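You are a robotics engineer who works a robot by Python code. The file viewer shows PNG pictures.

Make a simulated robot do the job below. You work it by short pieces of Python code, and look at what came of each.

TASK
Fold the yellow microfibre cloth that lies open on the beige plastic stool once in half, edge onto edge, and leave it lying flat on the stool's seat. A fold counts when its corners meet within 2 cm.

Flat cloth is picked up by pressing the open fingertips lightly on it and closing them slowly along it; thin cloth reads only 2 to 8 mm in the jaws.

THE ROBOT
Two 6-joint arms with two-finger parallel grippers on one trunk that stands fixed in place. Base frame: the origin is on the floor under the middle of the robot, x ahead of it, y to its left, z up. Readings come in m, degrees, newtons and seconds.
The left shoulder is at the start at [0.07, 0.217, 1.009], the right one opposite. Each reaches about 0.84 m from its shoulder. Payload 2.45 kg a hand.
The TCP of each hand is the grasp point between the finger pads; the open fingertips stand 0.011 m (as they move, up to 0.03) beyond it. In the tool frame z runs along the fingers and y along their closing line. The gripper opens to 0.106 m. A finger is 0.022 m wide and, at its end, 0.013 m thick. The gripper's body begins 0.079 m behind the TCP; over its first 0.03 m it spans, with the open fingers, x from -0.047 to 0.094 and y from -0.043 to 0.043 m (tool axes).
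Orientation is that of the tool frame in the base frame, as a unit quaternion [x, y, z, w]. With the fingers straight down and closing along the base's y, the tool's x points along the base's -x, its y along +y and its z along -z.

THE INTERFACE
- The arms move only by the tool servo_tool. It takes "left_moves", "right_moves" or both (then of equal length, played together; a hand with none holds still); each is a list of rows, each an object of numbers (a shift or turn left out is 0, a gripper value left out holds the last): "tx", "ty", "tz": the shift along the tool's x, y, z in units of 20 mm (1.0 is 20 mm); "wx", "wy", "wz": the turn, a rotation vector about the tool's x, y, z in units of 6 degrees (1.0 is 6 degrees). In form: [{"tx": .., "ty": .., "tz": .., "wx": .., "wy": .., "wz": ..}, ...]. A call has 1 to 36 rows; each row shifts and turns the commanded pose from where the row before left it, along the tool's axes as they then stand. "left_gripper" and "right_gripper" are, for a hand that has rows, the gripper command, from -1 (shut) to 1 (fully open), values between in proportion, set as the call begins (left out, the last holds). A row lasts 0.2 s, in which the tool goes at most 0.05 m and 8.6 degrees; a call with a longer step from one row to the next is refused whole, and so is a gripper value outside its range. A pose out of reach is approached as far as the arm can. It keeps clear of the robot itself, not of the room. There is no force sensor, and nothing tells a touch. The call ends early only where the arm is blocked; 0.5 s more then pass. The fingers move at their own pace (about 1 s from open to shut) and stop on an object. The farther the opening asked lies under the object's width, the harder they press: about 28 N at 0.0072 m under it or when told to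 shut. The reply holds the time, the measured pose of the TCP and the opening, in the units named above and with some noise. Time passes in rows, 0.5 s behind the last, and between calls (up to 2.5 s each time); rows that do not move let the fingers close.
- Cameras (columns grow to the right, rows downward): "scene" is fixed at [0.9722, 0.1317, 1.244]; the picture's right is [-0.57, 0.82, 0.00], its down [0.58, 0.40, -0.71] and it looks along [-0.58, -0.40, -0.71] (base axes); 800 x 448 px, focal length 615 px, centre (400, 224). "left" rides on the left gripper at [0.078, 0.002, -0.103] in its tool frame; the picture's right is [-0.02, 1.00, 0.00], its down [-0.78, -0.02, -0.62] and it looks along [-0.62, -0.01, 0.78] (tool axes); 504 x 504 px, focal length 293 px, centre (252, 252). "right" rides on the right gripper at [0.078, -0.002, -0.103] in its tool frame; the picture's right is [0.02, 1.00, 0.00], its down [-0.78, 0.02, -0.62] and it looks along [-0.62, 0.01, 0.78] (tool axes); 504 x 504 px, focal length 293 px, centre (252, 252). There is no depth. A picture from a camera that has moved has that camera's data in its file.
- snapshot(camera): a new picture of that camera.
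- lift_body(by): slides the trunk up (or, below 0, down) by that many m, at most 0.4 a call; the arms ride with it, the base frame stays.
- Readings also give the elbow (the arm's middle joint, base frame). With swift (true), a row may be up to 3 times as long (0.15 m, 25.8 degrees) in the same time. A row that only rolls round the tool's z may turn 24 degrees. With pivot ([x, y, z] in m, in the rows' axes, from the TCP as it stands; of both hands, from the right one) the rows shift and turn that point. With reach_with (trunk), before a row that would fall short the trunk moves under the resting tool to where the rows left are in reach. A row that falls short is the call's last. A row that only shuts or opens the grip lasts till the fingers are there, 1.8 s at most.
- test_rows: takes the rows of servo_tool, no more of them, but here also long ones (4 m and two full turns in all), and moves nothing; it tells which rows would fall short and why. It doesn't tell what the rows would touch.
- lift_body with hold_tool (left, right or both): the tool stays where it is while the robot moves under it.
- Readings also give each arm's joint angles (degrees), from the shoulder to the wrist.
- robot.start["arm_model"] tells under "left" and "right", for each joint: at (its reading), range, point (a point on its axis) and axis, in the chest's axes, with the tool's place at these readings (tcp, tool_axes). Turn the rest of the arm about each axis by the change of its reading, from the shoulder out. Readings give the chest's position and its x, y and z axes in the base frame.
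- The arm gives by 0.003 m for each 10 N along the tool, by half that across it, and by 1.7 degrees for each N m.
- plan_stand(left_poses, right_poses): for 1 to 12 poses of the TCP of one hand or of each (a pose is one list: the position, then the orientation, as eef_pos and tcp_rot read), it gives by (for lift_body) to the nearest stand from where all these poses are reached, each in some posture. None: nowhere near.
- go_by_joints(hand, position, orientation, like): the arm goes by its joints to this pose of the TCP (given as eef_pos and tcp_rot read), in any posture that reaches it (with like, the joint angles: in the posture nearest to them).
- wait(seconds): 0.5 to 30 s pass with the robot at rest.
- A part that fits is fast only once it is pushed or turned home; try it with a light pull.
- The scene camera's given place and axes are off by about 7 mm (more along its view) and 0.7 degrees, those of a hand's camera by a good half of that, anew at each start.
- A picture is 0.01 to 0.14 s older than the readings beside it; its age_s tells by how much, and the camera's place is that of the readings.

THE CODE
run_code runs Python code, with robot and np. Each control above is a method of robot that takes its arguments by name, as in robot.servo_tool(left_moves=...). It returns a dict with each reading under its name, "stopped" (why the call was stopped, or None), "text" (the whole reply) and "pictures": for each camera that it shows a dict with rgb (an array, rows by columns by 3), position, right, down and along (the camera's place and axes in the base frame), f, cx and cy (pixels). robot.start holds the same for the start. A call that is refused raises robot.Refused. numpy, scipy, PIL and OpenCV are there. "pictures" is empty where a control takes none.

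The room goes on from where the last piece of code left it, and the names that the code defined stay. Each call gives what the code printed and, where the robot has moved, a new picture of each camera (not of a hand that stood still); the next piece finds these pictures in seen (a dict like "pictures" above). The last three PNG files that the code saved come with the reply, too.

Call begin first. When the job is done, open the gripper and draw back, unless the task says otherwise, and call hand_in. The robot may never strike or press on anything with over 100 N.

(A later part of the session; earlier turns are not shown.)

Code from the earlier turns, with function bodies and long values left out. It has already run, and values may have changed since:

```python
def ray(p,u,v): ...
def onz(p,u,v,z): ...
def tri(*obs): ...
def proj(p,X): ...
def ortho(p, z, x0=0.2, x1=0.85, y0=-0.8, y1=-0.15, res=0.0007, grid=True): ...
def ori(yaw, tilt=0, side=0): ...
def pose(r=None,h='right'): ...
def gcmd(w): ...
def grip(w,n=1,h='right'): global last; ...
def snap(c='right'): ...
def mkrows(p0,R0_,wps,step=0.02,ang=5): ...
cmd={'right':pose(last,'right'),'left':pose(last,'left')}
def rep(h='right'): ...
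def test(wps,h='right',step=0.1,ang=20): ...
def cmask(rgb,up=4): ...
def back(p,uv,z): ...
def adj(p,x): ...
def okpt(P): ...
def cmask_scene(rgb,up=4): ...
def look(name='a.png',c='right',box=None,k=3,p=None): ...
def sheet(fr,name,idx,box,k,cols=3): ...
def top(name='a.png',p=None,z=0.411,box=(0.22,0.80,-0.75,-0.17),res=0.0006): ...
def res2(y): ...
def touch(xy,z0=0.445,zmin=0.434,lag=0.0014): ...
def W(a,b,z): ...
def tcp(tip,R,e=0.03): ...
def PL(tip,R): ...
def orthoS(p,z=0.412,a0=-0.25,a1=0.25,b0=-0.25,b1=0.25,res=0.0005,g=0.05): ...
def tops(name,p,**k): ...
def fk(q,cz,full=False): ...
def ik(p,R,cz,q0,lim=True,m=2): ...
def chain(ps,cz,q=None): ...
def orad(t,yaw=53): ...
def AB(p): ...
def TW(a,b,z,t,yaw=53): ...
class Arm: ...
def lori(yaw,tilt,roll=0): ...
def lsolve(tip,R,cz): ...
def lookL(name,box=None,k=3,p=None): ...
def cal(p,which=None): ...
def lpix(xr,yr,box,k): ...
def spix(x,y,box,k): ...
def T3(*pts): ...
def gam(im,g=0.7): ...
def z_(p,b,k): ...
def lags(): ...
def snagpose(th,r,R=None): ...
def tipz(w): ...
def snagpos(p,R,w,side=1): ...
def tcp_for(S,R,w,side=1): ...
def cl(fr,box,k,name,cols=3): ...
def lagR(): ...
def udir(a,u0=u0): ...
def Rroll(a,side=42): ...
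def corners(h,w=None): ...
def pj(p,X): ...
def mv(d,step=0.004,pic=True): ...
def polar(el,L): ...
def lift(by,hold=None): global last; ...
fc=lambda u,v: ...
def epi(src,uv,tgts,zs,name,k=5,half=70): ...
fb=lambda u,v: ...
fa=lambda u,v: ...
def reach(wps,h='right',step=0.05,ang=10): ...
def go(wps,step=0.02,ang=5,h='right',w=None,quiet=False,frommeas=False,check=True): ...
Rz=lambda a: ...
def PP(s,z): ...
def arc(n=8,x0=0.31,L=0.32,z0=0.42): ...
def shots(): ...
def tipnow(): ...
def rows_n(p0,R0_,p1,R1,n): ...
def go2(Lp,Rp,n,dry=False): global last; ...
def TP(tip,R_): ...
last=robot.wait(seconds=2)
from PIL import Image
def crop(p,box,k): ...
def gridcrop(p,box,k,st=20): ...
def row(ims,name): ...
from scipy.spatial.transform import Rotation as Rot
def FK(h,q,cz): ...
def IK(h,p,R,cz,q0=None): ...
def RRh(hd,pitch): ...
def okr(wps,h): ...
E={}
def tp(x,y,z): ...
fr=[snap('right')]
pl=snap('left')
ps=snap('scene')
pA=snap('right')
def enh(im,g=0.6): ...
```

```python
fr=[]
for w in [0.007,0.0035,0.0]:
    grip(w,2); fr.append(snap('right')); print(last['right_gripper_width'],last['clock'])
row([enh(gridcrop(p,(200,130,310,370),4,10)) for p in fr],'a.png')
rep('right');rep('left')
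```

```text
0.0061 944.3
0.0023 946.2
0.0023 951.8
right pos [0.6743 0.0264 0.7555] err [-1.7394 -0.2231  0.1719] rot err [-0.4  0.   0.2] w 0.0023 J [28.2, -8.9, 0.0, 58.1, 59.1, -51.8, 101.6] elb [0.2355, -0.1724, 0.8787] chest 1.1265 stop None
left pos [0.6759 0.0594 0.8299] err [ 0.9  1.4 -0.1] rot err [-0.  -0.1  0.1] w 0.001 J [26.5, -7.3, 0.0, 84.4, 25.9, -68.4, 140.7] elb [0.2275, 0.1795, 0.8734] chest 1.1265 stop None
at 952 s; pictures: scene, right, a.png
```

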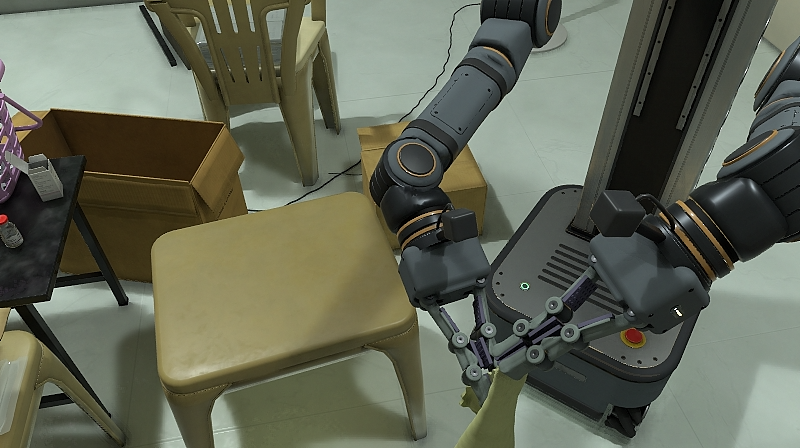

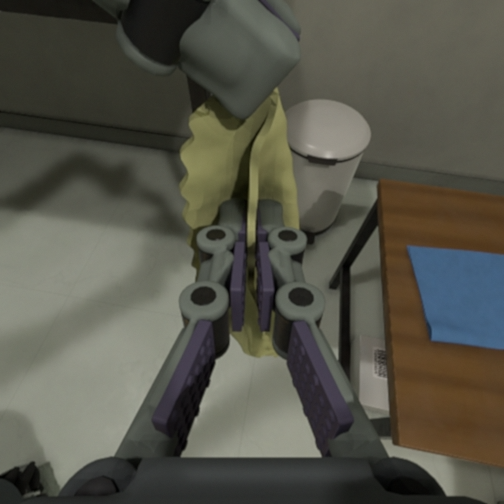

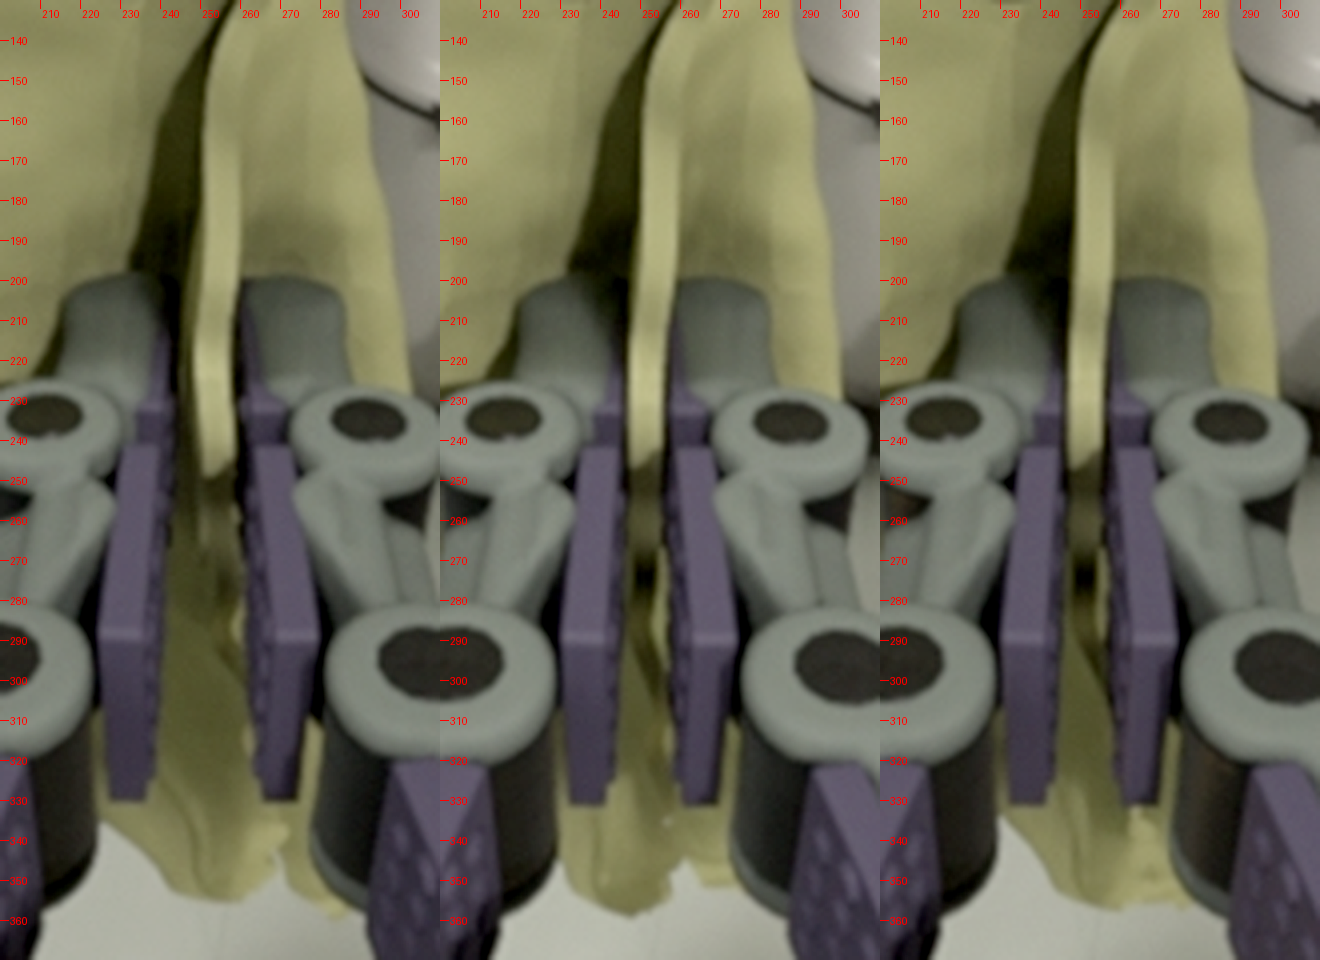

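```python
grip(0.008,2,'left')
pL,RL=cmd['left']
go([(pL+RL.apply([0,0,-0.02])+np.array([0,0,0.015]),RL)],h='left',step=0.005,quiet=True)
grip(0.02,1,'left')
go([(pL+RL.apply([0,0,-0.09])+np.array([0,0.03,0.02]),RL)],h='left',step=0.012)
rep('right')
```

```text
left pos [0.6189 0.1378 0.9028] err [-1.0389  3.5982 -1.3634] rot err [-0.2  0.1  0. ] w 0.0196 J [22.1, 7.5, 0.0, 105.4, 38.2, -81.7, 150.8] elb [0.2102, 0.2551, 0.8651] chest 1.1249 stop None
right pos [0.6742 0.0268 0.7556] err [-1.8394  0.1769  0.2719] rot err [-0.5 -0.   0.1] w 0.0023 J [28.2, -8.8, 0.0, 58.0, 59.2, -51.8, 101.6] elb [0.2355, -0.1724, 0.8787] chest 1.1249 stop None
at 958 s; pictures: scene, left
```

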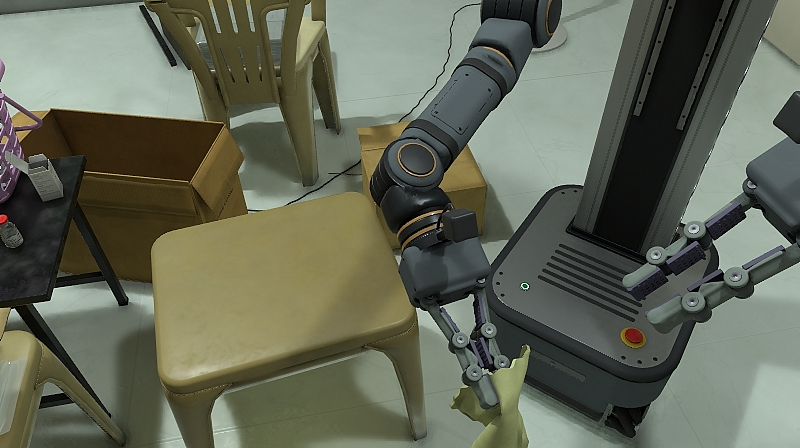

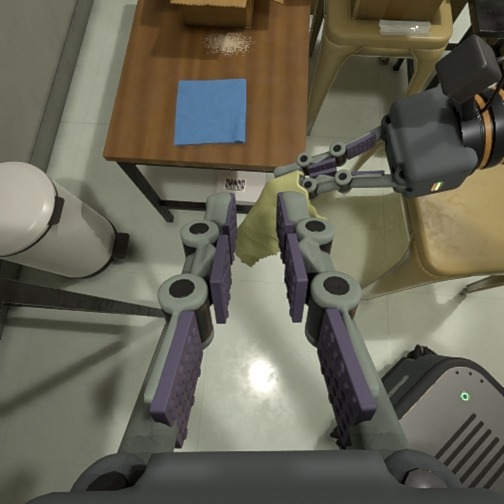

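```python
wps=[(np.array([0.60,-0.05,0.79]),RRh(55,45)),(np.array([0.50,-0.14,0.80]),RRh(55,70)),(np.array([0.45,-0.17,0.79]),RRh(55,90))]
print(reach(wps,'right'))
go(wps,step=0.009,ang=2.0)
go([(np.array([0.55,0.20,0.80]),lori(-100,70,-180))],h='left',step=0.02,ang=5,w=0.08)
robot.wait(seconds=6)
ps=snap('scene');pl=snap('left');pA=snap('right')
row([gridcrop(ps,(350,130,560,400),3),gridcrop(pl,(130,50,380,320),3)],'a.png')
```

```text
right hand would fall short: row 7, 8 (row 7: joint 5 at its end (1 is at the shoulder); short by 0.017 m and 6.0 degrees; the last pose is in reach with the trunk moved by 0.15 m; with reach_with the robot looks for a place from which the rows are in reach)
Traceback (most recent call last):
  File "code159", line 3, in <module>
    go(wps,step=0.009,ang=2.0)
    ~~^^^^^^^^^^^^^^^^^^^^^^^^
  File "code99", line 11, in go
    if 'every row is in reach' not in t: raise RuntimeError(t)
                                         ^^^^^^^^^^^^^^^^^^^^^
RuntimeError: right hand would fall short: row 24, 25, 26, 27, 28, 29, 30 (row 24: joint 5 at its end (1 is at the shoulder); short by 0.003 m and 1.0 degrees; the last pose is in reach with the trunk moved by 0.15 m; with reach_with the robot looks for a place from which the rows are in reach)
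at 959 s; pictures: scene
```

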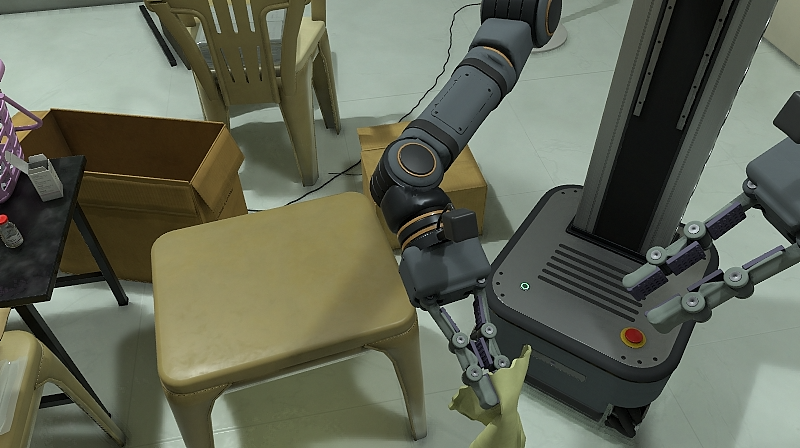

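```python
for cz in [1.125,1.2]:
  for p in [(0.45,-0.17,0.74),(0.48,-0.17,0.74),(0.48,-0.14,0.72),(0.50,-0.20,0.74),(0.42,-0.20,0.74)]:
    q,e,P=IK('right',np.array(p),RRh(55,90),cz,np.array([10,0,0,100,10,-100,130.])); print(cz,p,q.round(0),round(e,3))
print(last['trunk travel left (down, up)'])
```

```text
1.125 (0.45, -0.17, 0.74) [  10.  -11.    0.  107.  -12. -116.  121.] 0.0
1.125 (0.48, -0.17, 0.74) [  15.  -10.    0.   99.  -10. -114.  123.] 0.0
1.125 (0.48, -0.14, 0.72) [  14.  -15.    0.   96.  -16. -110.  123.] 0.0
1.125 (0.5, -0.2, 0.74) [  19.   -3.    0.   95.   -3. -114.  125.] 0.0
1.125 (0.42, -0.2, 0.74) [   4.   -5.    0.  114.   -5. -118.  123.] 0.0
1.2 (0.45, -0.17, 0.74) [   6.   -9.    0.   97.   -9. -103.  124.] 0.0
1.2 (0.48, -0.17, 0.74) [  12.   -8.    0.   90.   -8. -102.  125.] 0.0
1.2 (0.48, -0.14, 0.72) [ 12. -13.   0.  86. -12. -98. 126.] 0.0
1.2 (0.5, -0.2, 0.74) [  16.   -3.    0.   86.   -3. -101.  125.] 0.0
1.2 (0.42, -0.2, 0.74) [   0.   -4.    0.  104.   -4. -105.  124.] 0.0
[-0.598, 0.342]
at 959 s; pictures: none, as the robot has not moved
```

```python
lift(0.085)
wps=[(np.array([0.60,-0.05,0.82]),RRh(55,45)),(np.array([0.52,-0.13,0.79]),RRh(55,70)),(np.array([0.47,-0.18,0.77]),RRh(55,90))]
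print(reach(wps,'right'))
go(wps,step=0.009,ang=2.0)
go([(np.array([0.58,0.20,0.80]),lori(-100,70,-180))],h='left',step=0.02,ang=5,w=0.08)
robot.wait(seconds=6)
ps=snap('scene');pl=snap('left');pA=snap('right')
row([gridcrop(ps,(350,130,560,400),3),gridcrop(pl,(130,50,380,320),3)],'a.png')
```

```text
lifted 0.08440000000000003 None
left pos [0.6206 0.1378 0.9879] err [ 0.6611  3.5982 -0.6634] rot err [-0.3  0.1 -0. ] w 0.0196 J [22.3, 7.6, 0.0, 105.4, 38.3, -82.0, 151.0] elb [0.2089, 0.2547, 0.9474] chest 1.2093 stop None
right pos [0.6736 0.0272 0.8391] err [-2.4394  0.5769 -0.6281] rot err [-0.5 -0.   0.1] w 0.0023 J [28.1, -8.9, 0.0, 58.3, 59.0, -51.8, 101.8] elb [0.2342, -0.1715, 0.9635] chest 1.2093 stop None
every row is in reach
right pos [ 0.4668 -0.1816  0.7697] err [-3.2 -1.6 -0.3] rot err [ 0.  -0.3 -0.1] w 0.0023 J [9.2, -7.1, 0.0, 97.7, -7.3, -106.6, 124.1] elb [0.1481, -0.1794, 0.9231] chest 1.2105 stop None
Traceback (most recent call last):
  File "code161", line 5, in <module>
    go([(np.array([0.58,0.20,0.80]),lori(-100,70,-180))],h='left',step=0.02,ang=5,w=0.08)
    ~~^^^^^^^^^^^^^^^^^^^^^^^^^^^^^^^^^^^^^^^^^^^^^^^^^^^^^^^^^^^^^^^^^^^^^^^^^^^^^^^^^^^
  File "code99", line 11, in go
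    if 'every row is in reach' not in t: raise RuntimeError(t)
                                         ^^^^^^^^^^^^^^^^^^^^^
RuntimeError: left hand would fall short: row 12, 13 (row 12: the arm is stretched; short by 0.016 m and 5.0 degrees; the last pose is in reach with the trunk moved by -0.1 m; with reach_with the robot looks for a place from which the rows are in reach)
at 970 s; pictures: scene, right, left
```

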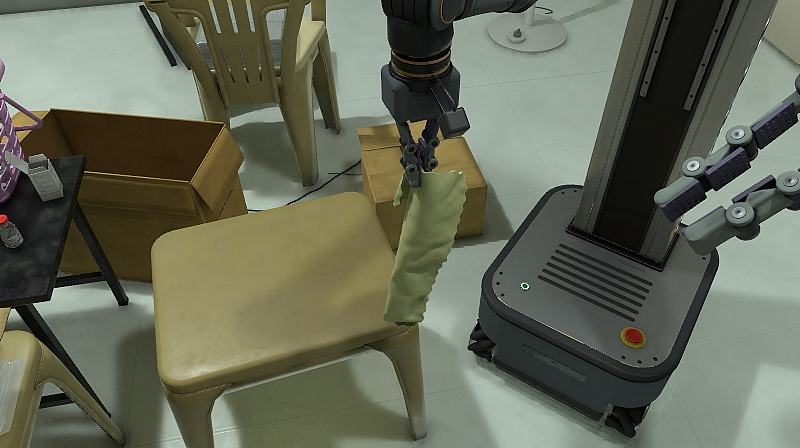

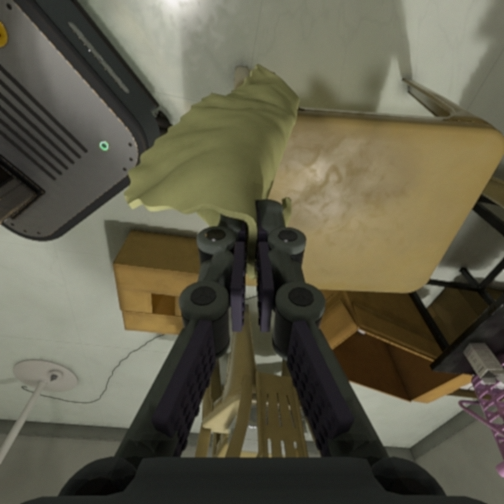

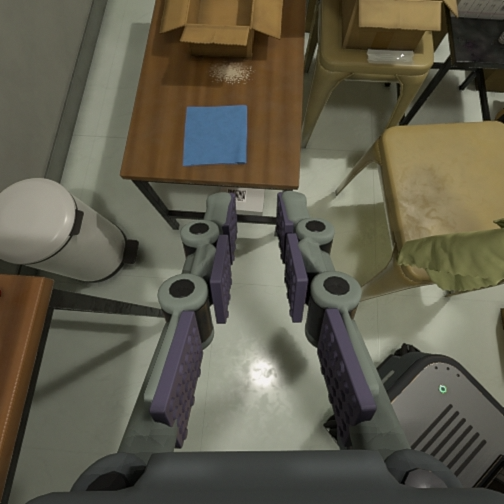

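```python
wps=[(np.array([0.44,0.08,0.80]),lori(-85,75,-180))]
print(reach(wps,'left'))
go(wps,h='left',step=0.02,ang=5,w=0.09)
robot.wait(seconds=5)
ps=snap('scene');pl=snap('left');pA=snap('right')
row([gridcrop(ps,(350,130,500,350),4),gridcrop(pl,(150,100,350,390),3)],'a.png')
```

```text
every row is in reach
left pos [0.4388 0.0806 0.8004] err [-1.2  0.6  0.4] rot err [-0.5 -0.3  0. ] w 0.0904 J [0.5, 11.7, 0.0, 83.5, 87.6, -84.9, 84.8] elb [0.0995, 0.2785, 0.9189] chest 1.2089 stop None
at 981 s; pictures: scene, left, a.png
```

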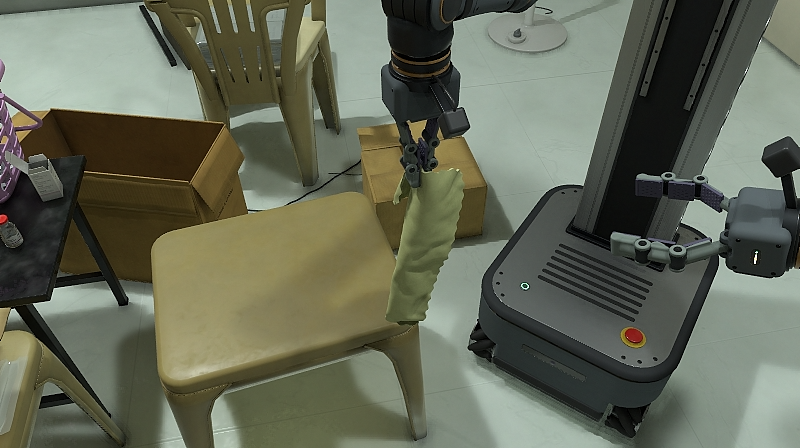

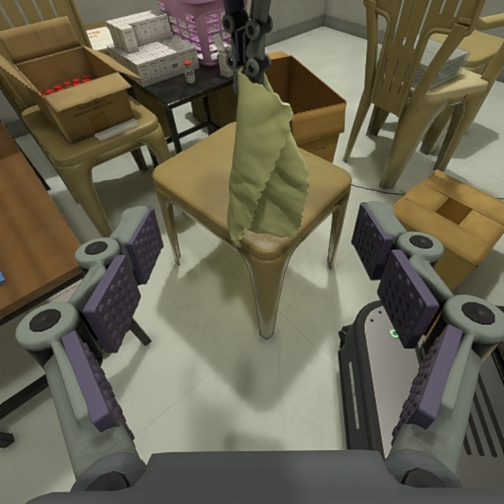

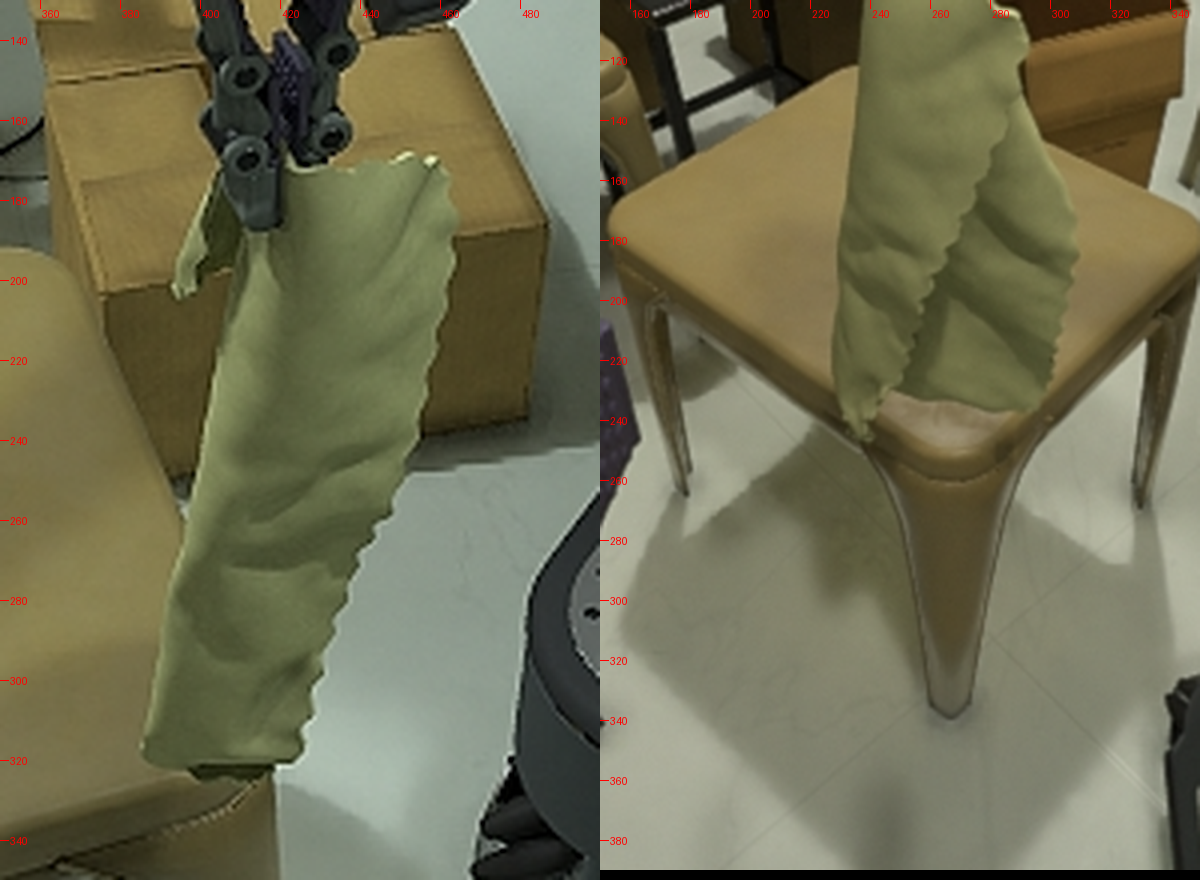

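```python
go([(np.array([0.47,-0.18,0.77]),RRh(15,90))],step=0.01,ang=2.0)
go([(np.array([0.45,0.03,0.74]),lori(-88,100,-180))],h='left',step=0.02,ang=5)
robot.wait(seconds=6)
ps=snap('scene');pl=snap('left');pA=snap('right')
row([gridcrop(ps,(350,130,500,350),4),gridcrop(pl,(130,80,380,420),3)],'a.png')
```

```text
right pos [ 0.4668 -0.1814  0.7697] err [-3.2 -1.4 -0.3] rot err [-0.2  0.3  0.4] w 0.0023 J [9.6, -7.2, 0.0, 97.2, -7.6, -106.8, 163.7] elb [0.1497, -0.178, 0.9243] chest 1.2089 stop None
Traceback (most recent call last):
  File "code163", line 2, in <module>
    go([(np.array([0.45,0.03,0.74]),lori(-88,100,-180))],h='left',step=0.02,ang=5)
    ~~^^^^^^^^^^^^^^^^^^^^^^^^^^^^^^^^^^^^^^^^^^^^^^^^^^^^^^^^^^^^^^^^^^^^^^^^^^^^
  File "code99", line 11, in go
    if 'every row is in reach' not in t: raise RuntimeError(t)
                                         ^^^^^^^^^^^^^^^^^^^^^
RuntimeError: left hand would fall short: row 6 (row 6: the arm is stretched; short by 0.004 m and 1.0 degrees; the last pose is in reach with the trunk moved by -0.1 m; with reach_with the robot looks for a place from which the rows are in reach)
at 986 s; pictures: scene, right
```

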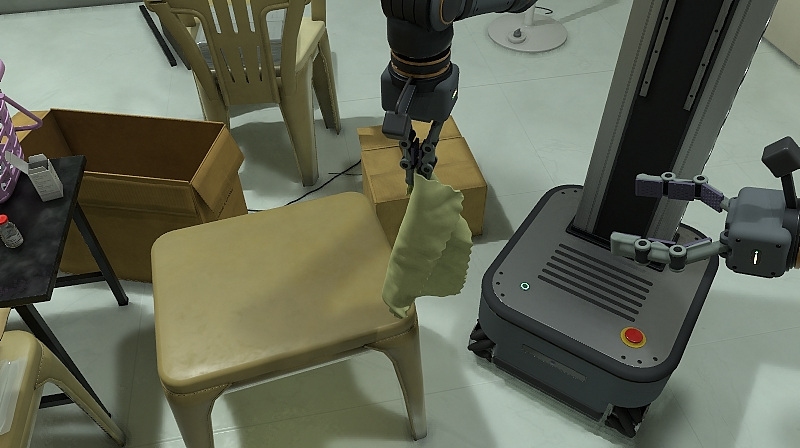

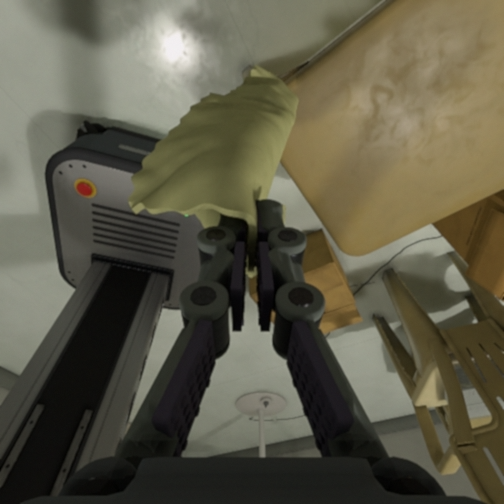

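```python
go([(np.array([0.42,0.03,0.77]),lori(-84,92,-180))],h='left',step=0.02,ang=5)
robot.wait(seconds=4)
ps=snap('scene');pl=snap('left');pA=snap('right')
row([gridcrop(ps,(350,130,500,350),4),gridcrop(pl,(130,20,380,350),3)],'a.png')
```

```text
left pos [0.4194 0.0318 0.7702] err [-0.6  1.8  0.2] rot err [-0.3 -0.  -0. ] w 0.0904 J [1.6, 3.9, 0.0, 66.1, 98.1, -86.9, 67.4] elb [0.1088, 0.2365, 0.9131] chest 1.2089 stop None
at 991 s; pictures: scene, left, a.png
```

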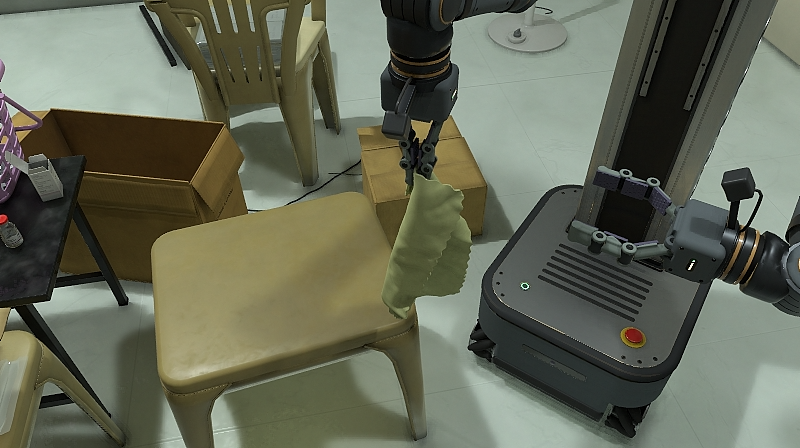

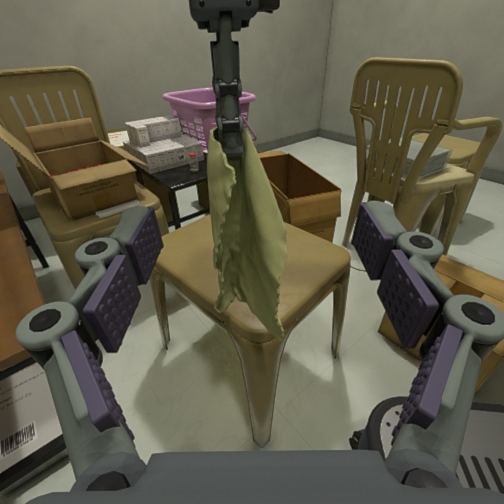

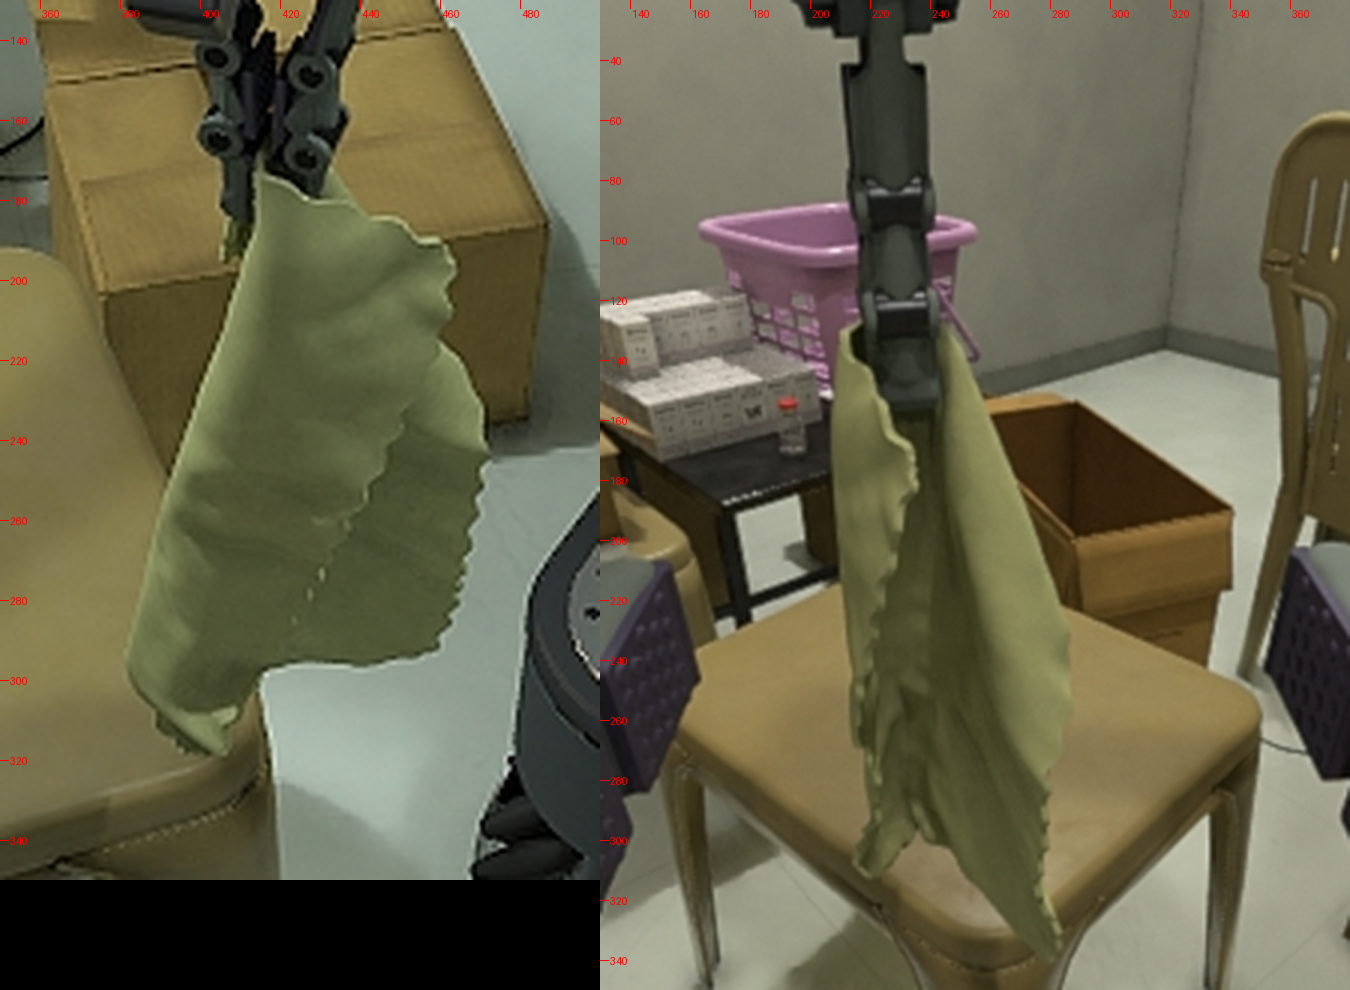

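```python
eb3=np.array([np.cos(np.radians(53)),np.sin(np.radians(53)),0]); ea3=np.array([np.cos(np.radians(-37)),np.sin(np.radians(-37)),0])
def OA(t,hd=53): 
    return Rot.from_rotvec(np.radians(t)*np.array([np.cos(np.radians(hd)),np.sin(np.radians(hd)),0]))*RRh(hd,90)
def PA(a,b,z,t,hd=53):
    R_=OA(t,hd); return (W(a,b,z)-R_.apply([0,0,0.03]),R_)
print(OA(30).apply([0,0,1]), W(0,0,0.5))
for cz in [0.90,0.97,1.05]:
    print('cz',cz)
    for a,z,t in [(-0.27,0.56,0),(-0.27,0.56,30),(-0.2,0.52,30),(-0.1,0.50,30),(0,0.50,20),(0.05,0.50,10),(0.10,0.50,0),(0.10,0.50,-20),(0.10,0.44,-20),(-0.05,0.5,-20),(-0.18,0.43,0),(-0.18,0.43,-45),(-0.18,0.43,30)]:
        p,R_=PA(a,0.0,z,t)
        q,e,P=IK('right',p,R_,cz,np.array([10,30,0,90,20,-90,130.])); print('  ',a,z,t,q.round(0),round(e,3))
print('base corner',onz(cal(ps,'scene'),482,290,0.25),onz(cal(ps,'scene'),482,290,0.3))
```

```text
[-0.3993  0.3009 -0.866 ] [ 0.505 -0.455  0.5  ]
cz 0.9
   -0.27 0.56 0 [-22.  90.   0. 142.  73. -81. 181.] 0.083
   -0.27 0.56 30 [  -6.   58.    0.  117.   87. -112.  157.] 0.0
   -0.2 0.52 30 [   6.   43.    0.   98.   67. -123.  142.] 0.0
   -0.1 0.5 30 [  28.   34.    0.   66.   44. -125.  119.] 0.0
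   0 0.5 20 [  48.   31.    0.   39.   25. -111.  104.] 0.0
   0.05 0.5 10 [  52.   31.    0.   34.   20. -100.  102.] 0.0
   0.1 0.5 0 [ 56.  30.   0.  28.  16. -89. 101.] 0.0
   0.1 0.5 -20 [ 27.  35.   0.  71.  23. -83. 116.] 0.0
   0.1 0.44 -20 [ 26.  32.   0.  62.  20. -74. 114.] 0.0
   -0.05 0.5 -20 [ -5.  49.   0. 111.  33. -86. 142.] 0.0
   -0.18 0.43 0 [-14.  42.   0. 113.  40. -94. 142.] 0.0
   -0.18 0.43 -45 [-40.  11.   0. 126. -28. -56. 146.] 0.0
   -0.18 0.43 30 [   9.   33.    0.   81.   50. -117.  126.] 0.0
cz 0.97
   -0.27 0.56 0 [-44. 113.   0. 137.  65. -47. 193.] 0.0
   -0.27 0.56 30 [  -8.   45.    0.  110.   70. -114.  148.] 0.0
   -0.2 0.52 30 [   5.   36.    0.   89.   55. -118.  132.] 0.0
   -0.1 0.5 30 [  29.   30.    0.   54.   36. -115.  112.] 0.0
   0 0.5 20 [ 58.  28.   0.  11.  18. -91.  98.] 0.022
   0.05 0.5 10 [ 59.  28.   0.  11.  16. -82.  98.] 0.038
   0.1 0.5 0 [ 60.  28.   0.  11.  14. -71.  98.] 0.063
   0.1 0.5 -20 [ 26.  31.   0.  61.  20. -72. 114.] 0.0
   0.1 0.44 -20 [ 29.  27.   0.  46.  17. -61. 111.] 0.0
   -0.05 0.5 -20 [ -6.  38.   0. 102.  24. -80. 135.] 0.0
   -0.18 0.43 0 [-13.  31.   0. 103.  30. -88. 133.] 0.0
   -0.18 0.43 -45 [-37.   7.   0. 112. -34. -45. 151.] 0.0
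   -0.18 0.43 30 [  12.   27.    0.   67.   41. -108.  118.] 0.0
cz 1.05
   -0.27 0.56 0 [-28.  35.   0. 125.  30. -92. 146.] 0.0
   -0.27 0.56 30 [  -8.   33.    0.   99.   54. -112.  136.] 0.0
   -0.2 0.52 30 [   7.   28.    0.   75.   44. -110.  122.] 0.0
   -0.1 0.5 30 [ 41.  25.   0.  22.  26. -96. 101.] 0.0
   0 0.5 20 [ 50.  26.   0.  11.  21. -77.  98.] 0.171
   0.05 0.5 10 [ 51.  26.   0.  11.  19. -67.  98.] 0.188
   0.1 0.5 0 [ 51.  26.   0.  11.  17. -55.  99.] 0.225
   0.1 0.5 -20 [ 32.  26.   0.  40.  16. -56. 109.] 0.0
   0.1 0.44 -20 [ 42.  23.   0.  11.  14. -34. 104.] 0.096
   -0.05 0.5 -20 [ -4.  28.   0.  89.  16. -69. 129.] 0.0
   -0.18 0.43 0 [-10.  22.   0.  87.  22. -77. 126.] 0.0
   -0.18 0.43 -45 [-30.   5.   0.  92. -44. -35. 162.] 0.0
   -0.18 0.43 30 [ 20.  22.   0.  42.  32. -94. 108.] 0.0
base corner [ 0.2082 -0.1873  0.25  ] [ 0.2464 -0.1714  0.3   ]
at 991 s; pictures: none, as the robot has not moved
```

```python
go([(np.array([0.48,0.08,0.97]),lori(-85,68,-180))],h='left',step=0.02,ang=5,quiet=True)
go([PA(-0.25,0.06,0.745,0),PA(-0.285,0.0,0.735,0)],step=0.009,ang=2.0)
lift(-0.15)
robot.wait(seconds=4)
ps=snap('scene');pl=snap('left');pA=snap('right')
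row([gridcrop(ps,(300,100,520,350),3),gridcrop(pl,(200,100,450,350),3)],'a.png')
```

```text
right pos [ 0.2727 -0.2855  0.7657] err [-4.6889 -2.0173  0.7   ] rot err [-0.  -0.3 -0. ] w 0.0023 J [-32.6, 39.3, 0.0, 131.3, 32.1, -91.3, 151.9] elb [-0.0277, -0.4045, 0.9979] chest 1.2094 stop None
lifted -0.1504000000000001 None
left pos [0.4781 0.0817 0.8201] err [-1.9  1.7  0.5] rot err [-0.3 -0.   0.1] w 0.0904 J [11.7, 16.0, 0.0, 104.8, 83.8, -91.3, 117.4] elb [0.1575, 0.297, 0.7854] chest 1.059 stop None
right pos [ 0.2722 -0.2848  0.6157] err [-5.1889 -1.3173  1.1   ] rot err [-0.  -0.3 -0. ] w 0.0023 J [-32.5, 39.2, 0.0, 131.3, 32.1, -91.4, 151.8] elb [-0.0299, -0.4038, 0.8504] chest 1.059 stop None
at 1008 s; pictures: scene, right, left, a.png
```

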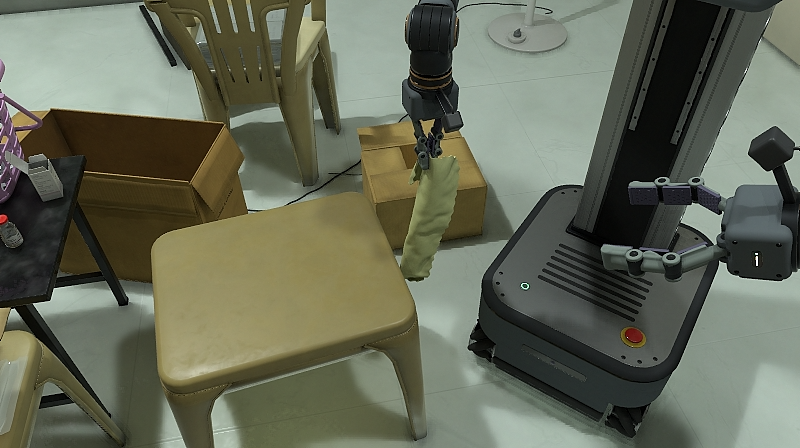

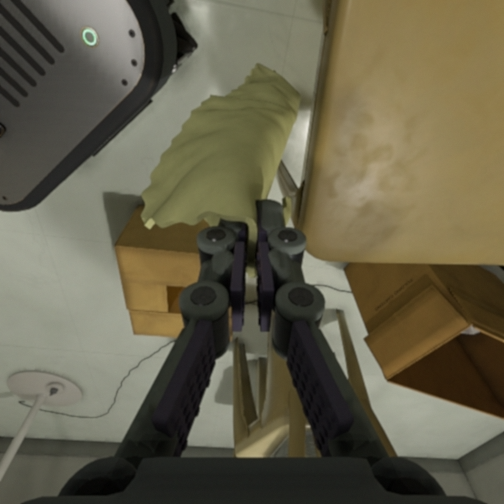

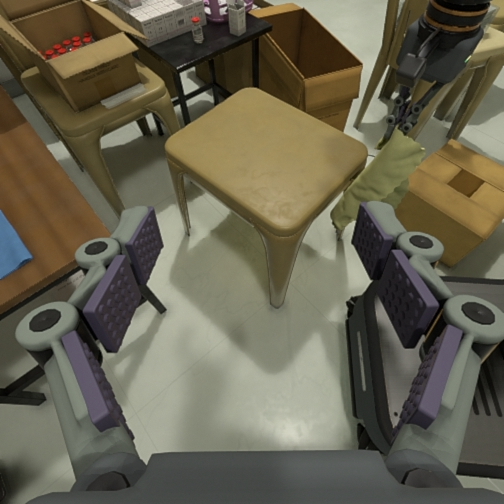

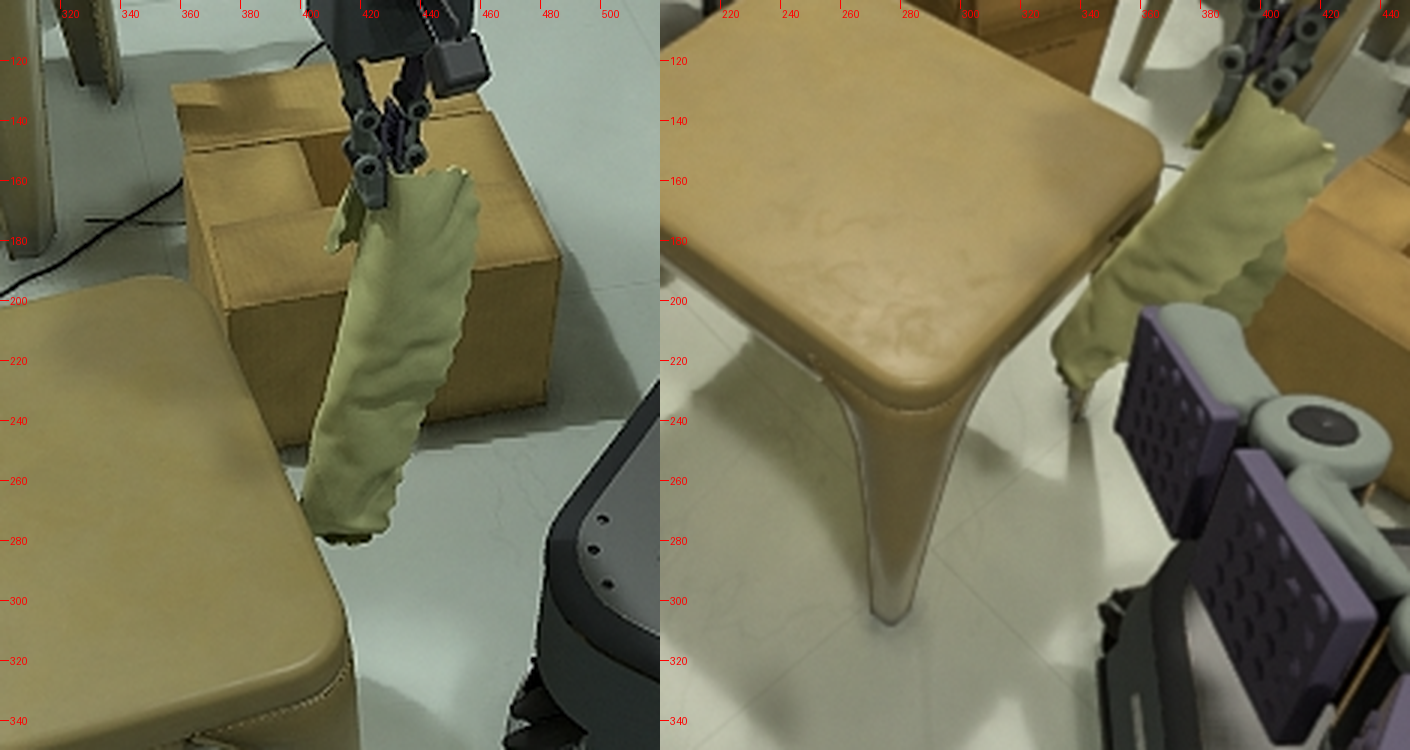

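```python
FS=[];FR=[];FL=[]
def shot():
    FS.append(snap('scene'));FR.append(snap('right'));FL.append(snap('left'))
go([PA(-0.25,0,0.57,15)],step=0.008,ang=2,quiet=True); lift(-0.06)
go([PA(-0.21,0,0.505,22)],step=0.006,ang=2,quiet=True); shot()
go([PA(-0.17,0,0.50,22)],step=0.006,ang=2,quiet=True); shot()
go([PA(-0.13,0,0.495,22)],step=0.006,ang=2); shot()
def shows(n=3,bs=(270,130,490,330),br=(100,20,400,320)):
    row([gridcrop(p,bs,2) for p in FS[-n:]],'a.png'); row([gridcrop(p,br,2) for p in FR[-n:]],'b.png')
shows()
```

```text
lifted -0.059599999999999986 None
left pos [0.4779 0.0825 0.76  ] err [-2.1  2.5  0. ] rot err [-0.3 -0.   0.1] w 0.0904 J [11.7, 16.0, 0.0, 104.8, 83.9, -91.3, 117.4] elb [0.1606, 0.3009, 0.7267] chest 0.9993 stop None
right pos [ 0.3072 -0.3114  0.5418] err [-4.3422 -2.1809  2.4222] rot err [-0.3 -0.1 -0. ] w 0.0023 J [-16.5, 38.6, 0.0, 112.2, 48.1, -100.4, 142.0] elb [0.0306, -0.4037, 0.767] chest 0.9993 stop None
right pos [ 0.4064 -0.385   0.5236] err [-3.7526 -1.4726  0.7845] rot err [-0.2 -0.   0.2] w 0.0023 J [12.4, 31.5, 0.0, 74.2, 41.5, -107.8, 120.2] elb [0.1542, -0.3687, 0.76] chest 1.0007 stop None
at 1019 s; pictures: scene, right, left, a.png, b.png
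```

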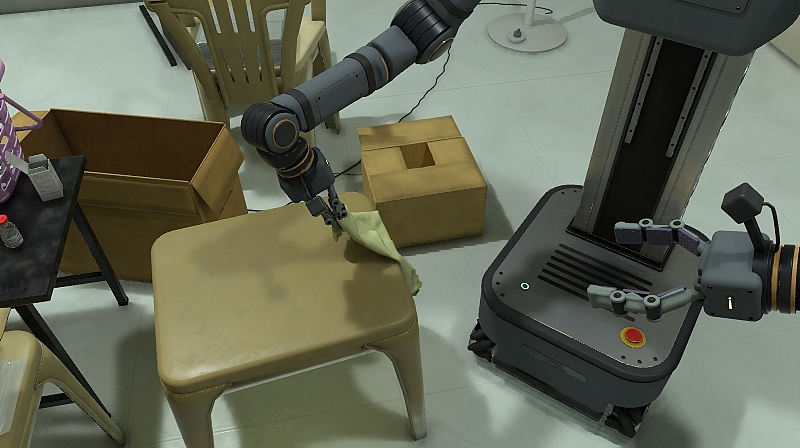

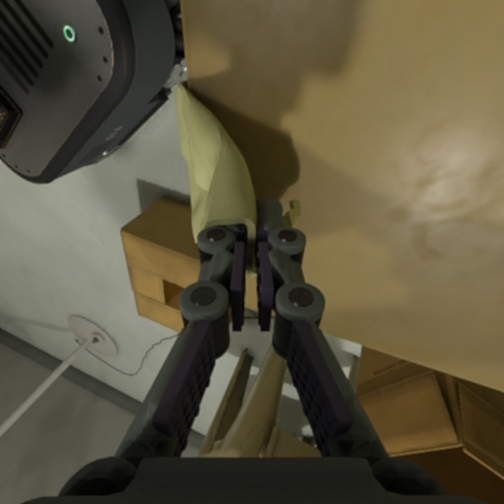

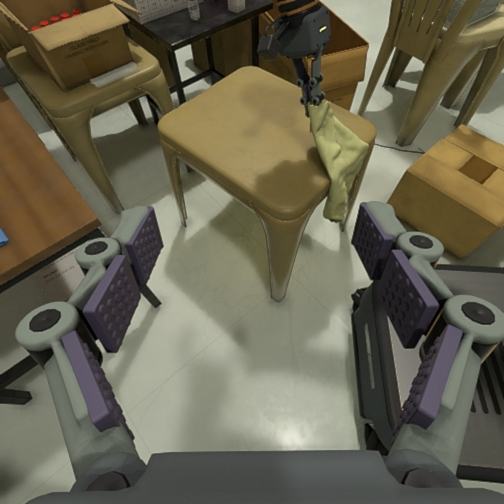

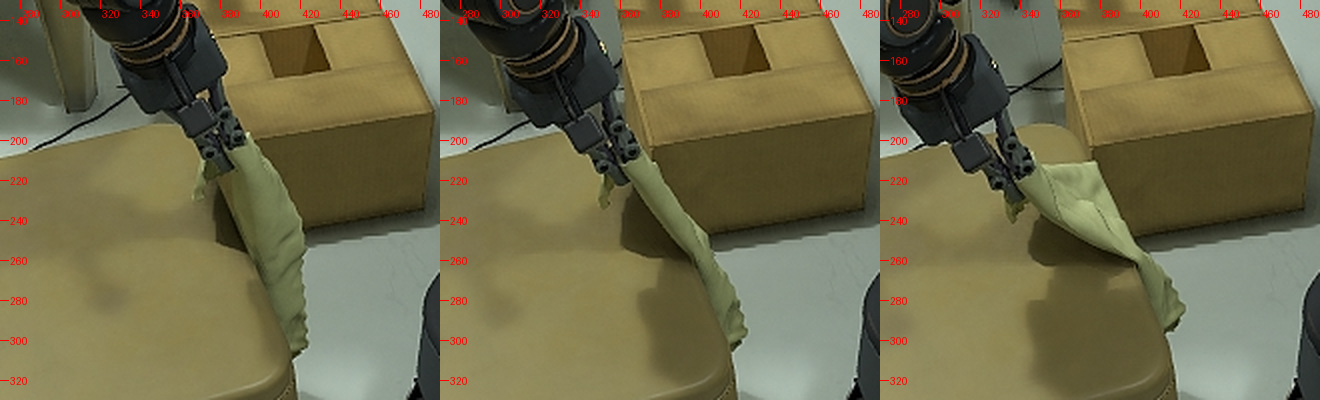

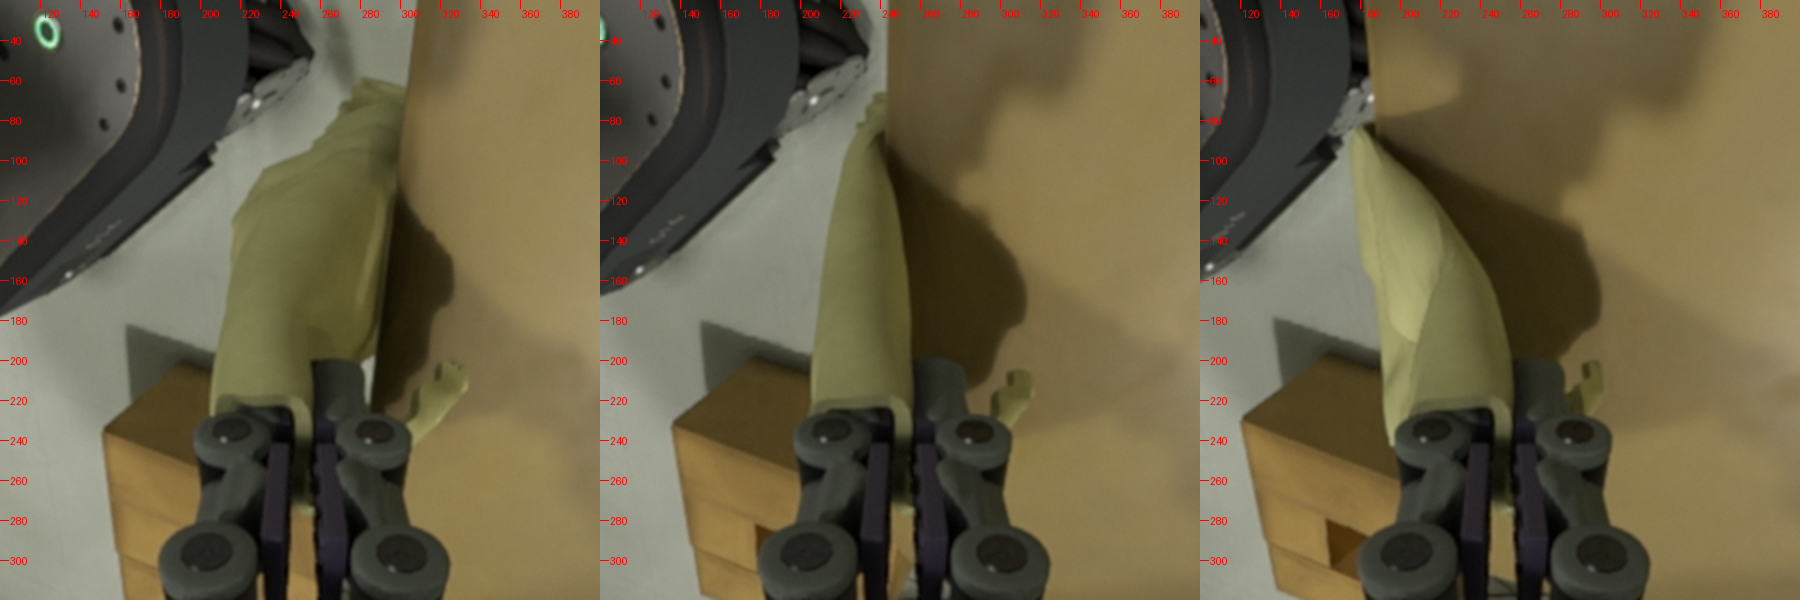

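```python
go([PA(-0.19,0,0.55,10)],step=0.008,ang=2,quiet=True)
lift(0.15)
go([PA(-0.19,0.02,0.74,0)],step=0.008,ang=2)
robot.wait(seconds=4); shot()
row([gridcrop(FS[-1],(280,60,500,330),3),gridcrop(FR[-1],(100,20,400,320),2),gridcrop(FL[-1],(250,20,450,300),3)],'a.png')
```

```text
lifted 0.14890000000000003 None
left pos [0.4794 0.0827 0.9085] err [-0.6  2.7 -0.4] rot err [-0.3 -0.   0.1] w 0.0904 J [11.7, 16.0, 0.0, 104.6, 83.9, -91.2, 117.2] elb [0.1559, 0.3009, 0.8763] chest 1.1496 stop None
right pos [ 0.3539 -0.3462  0.7293] err [-3.5197 -2.4097  0.8558] rot err [ 0.1 -0.2  0.2] w 0.0023 J [-9.7, 45.4, 0.0, 110.4, 52.7, -100.7, 142.4] elb [0.0658, -0.4294, 0.9378] chest 1.1496 stop None
right pos [ 0.3609 -0.3272  0.771 ] err [-4.3956 -2.5176  1.    ] rot err [0.  0.3 0.1] w 0.0023 J [-11.7, 48.2, 0.0, 123.0, 48.0, -100.8, 151.3] elb [0.0585, -0.4413, 0.953] chest 1.1496 stop None
at 1031 s; pictures: scene, right, left, a.png
```

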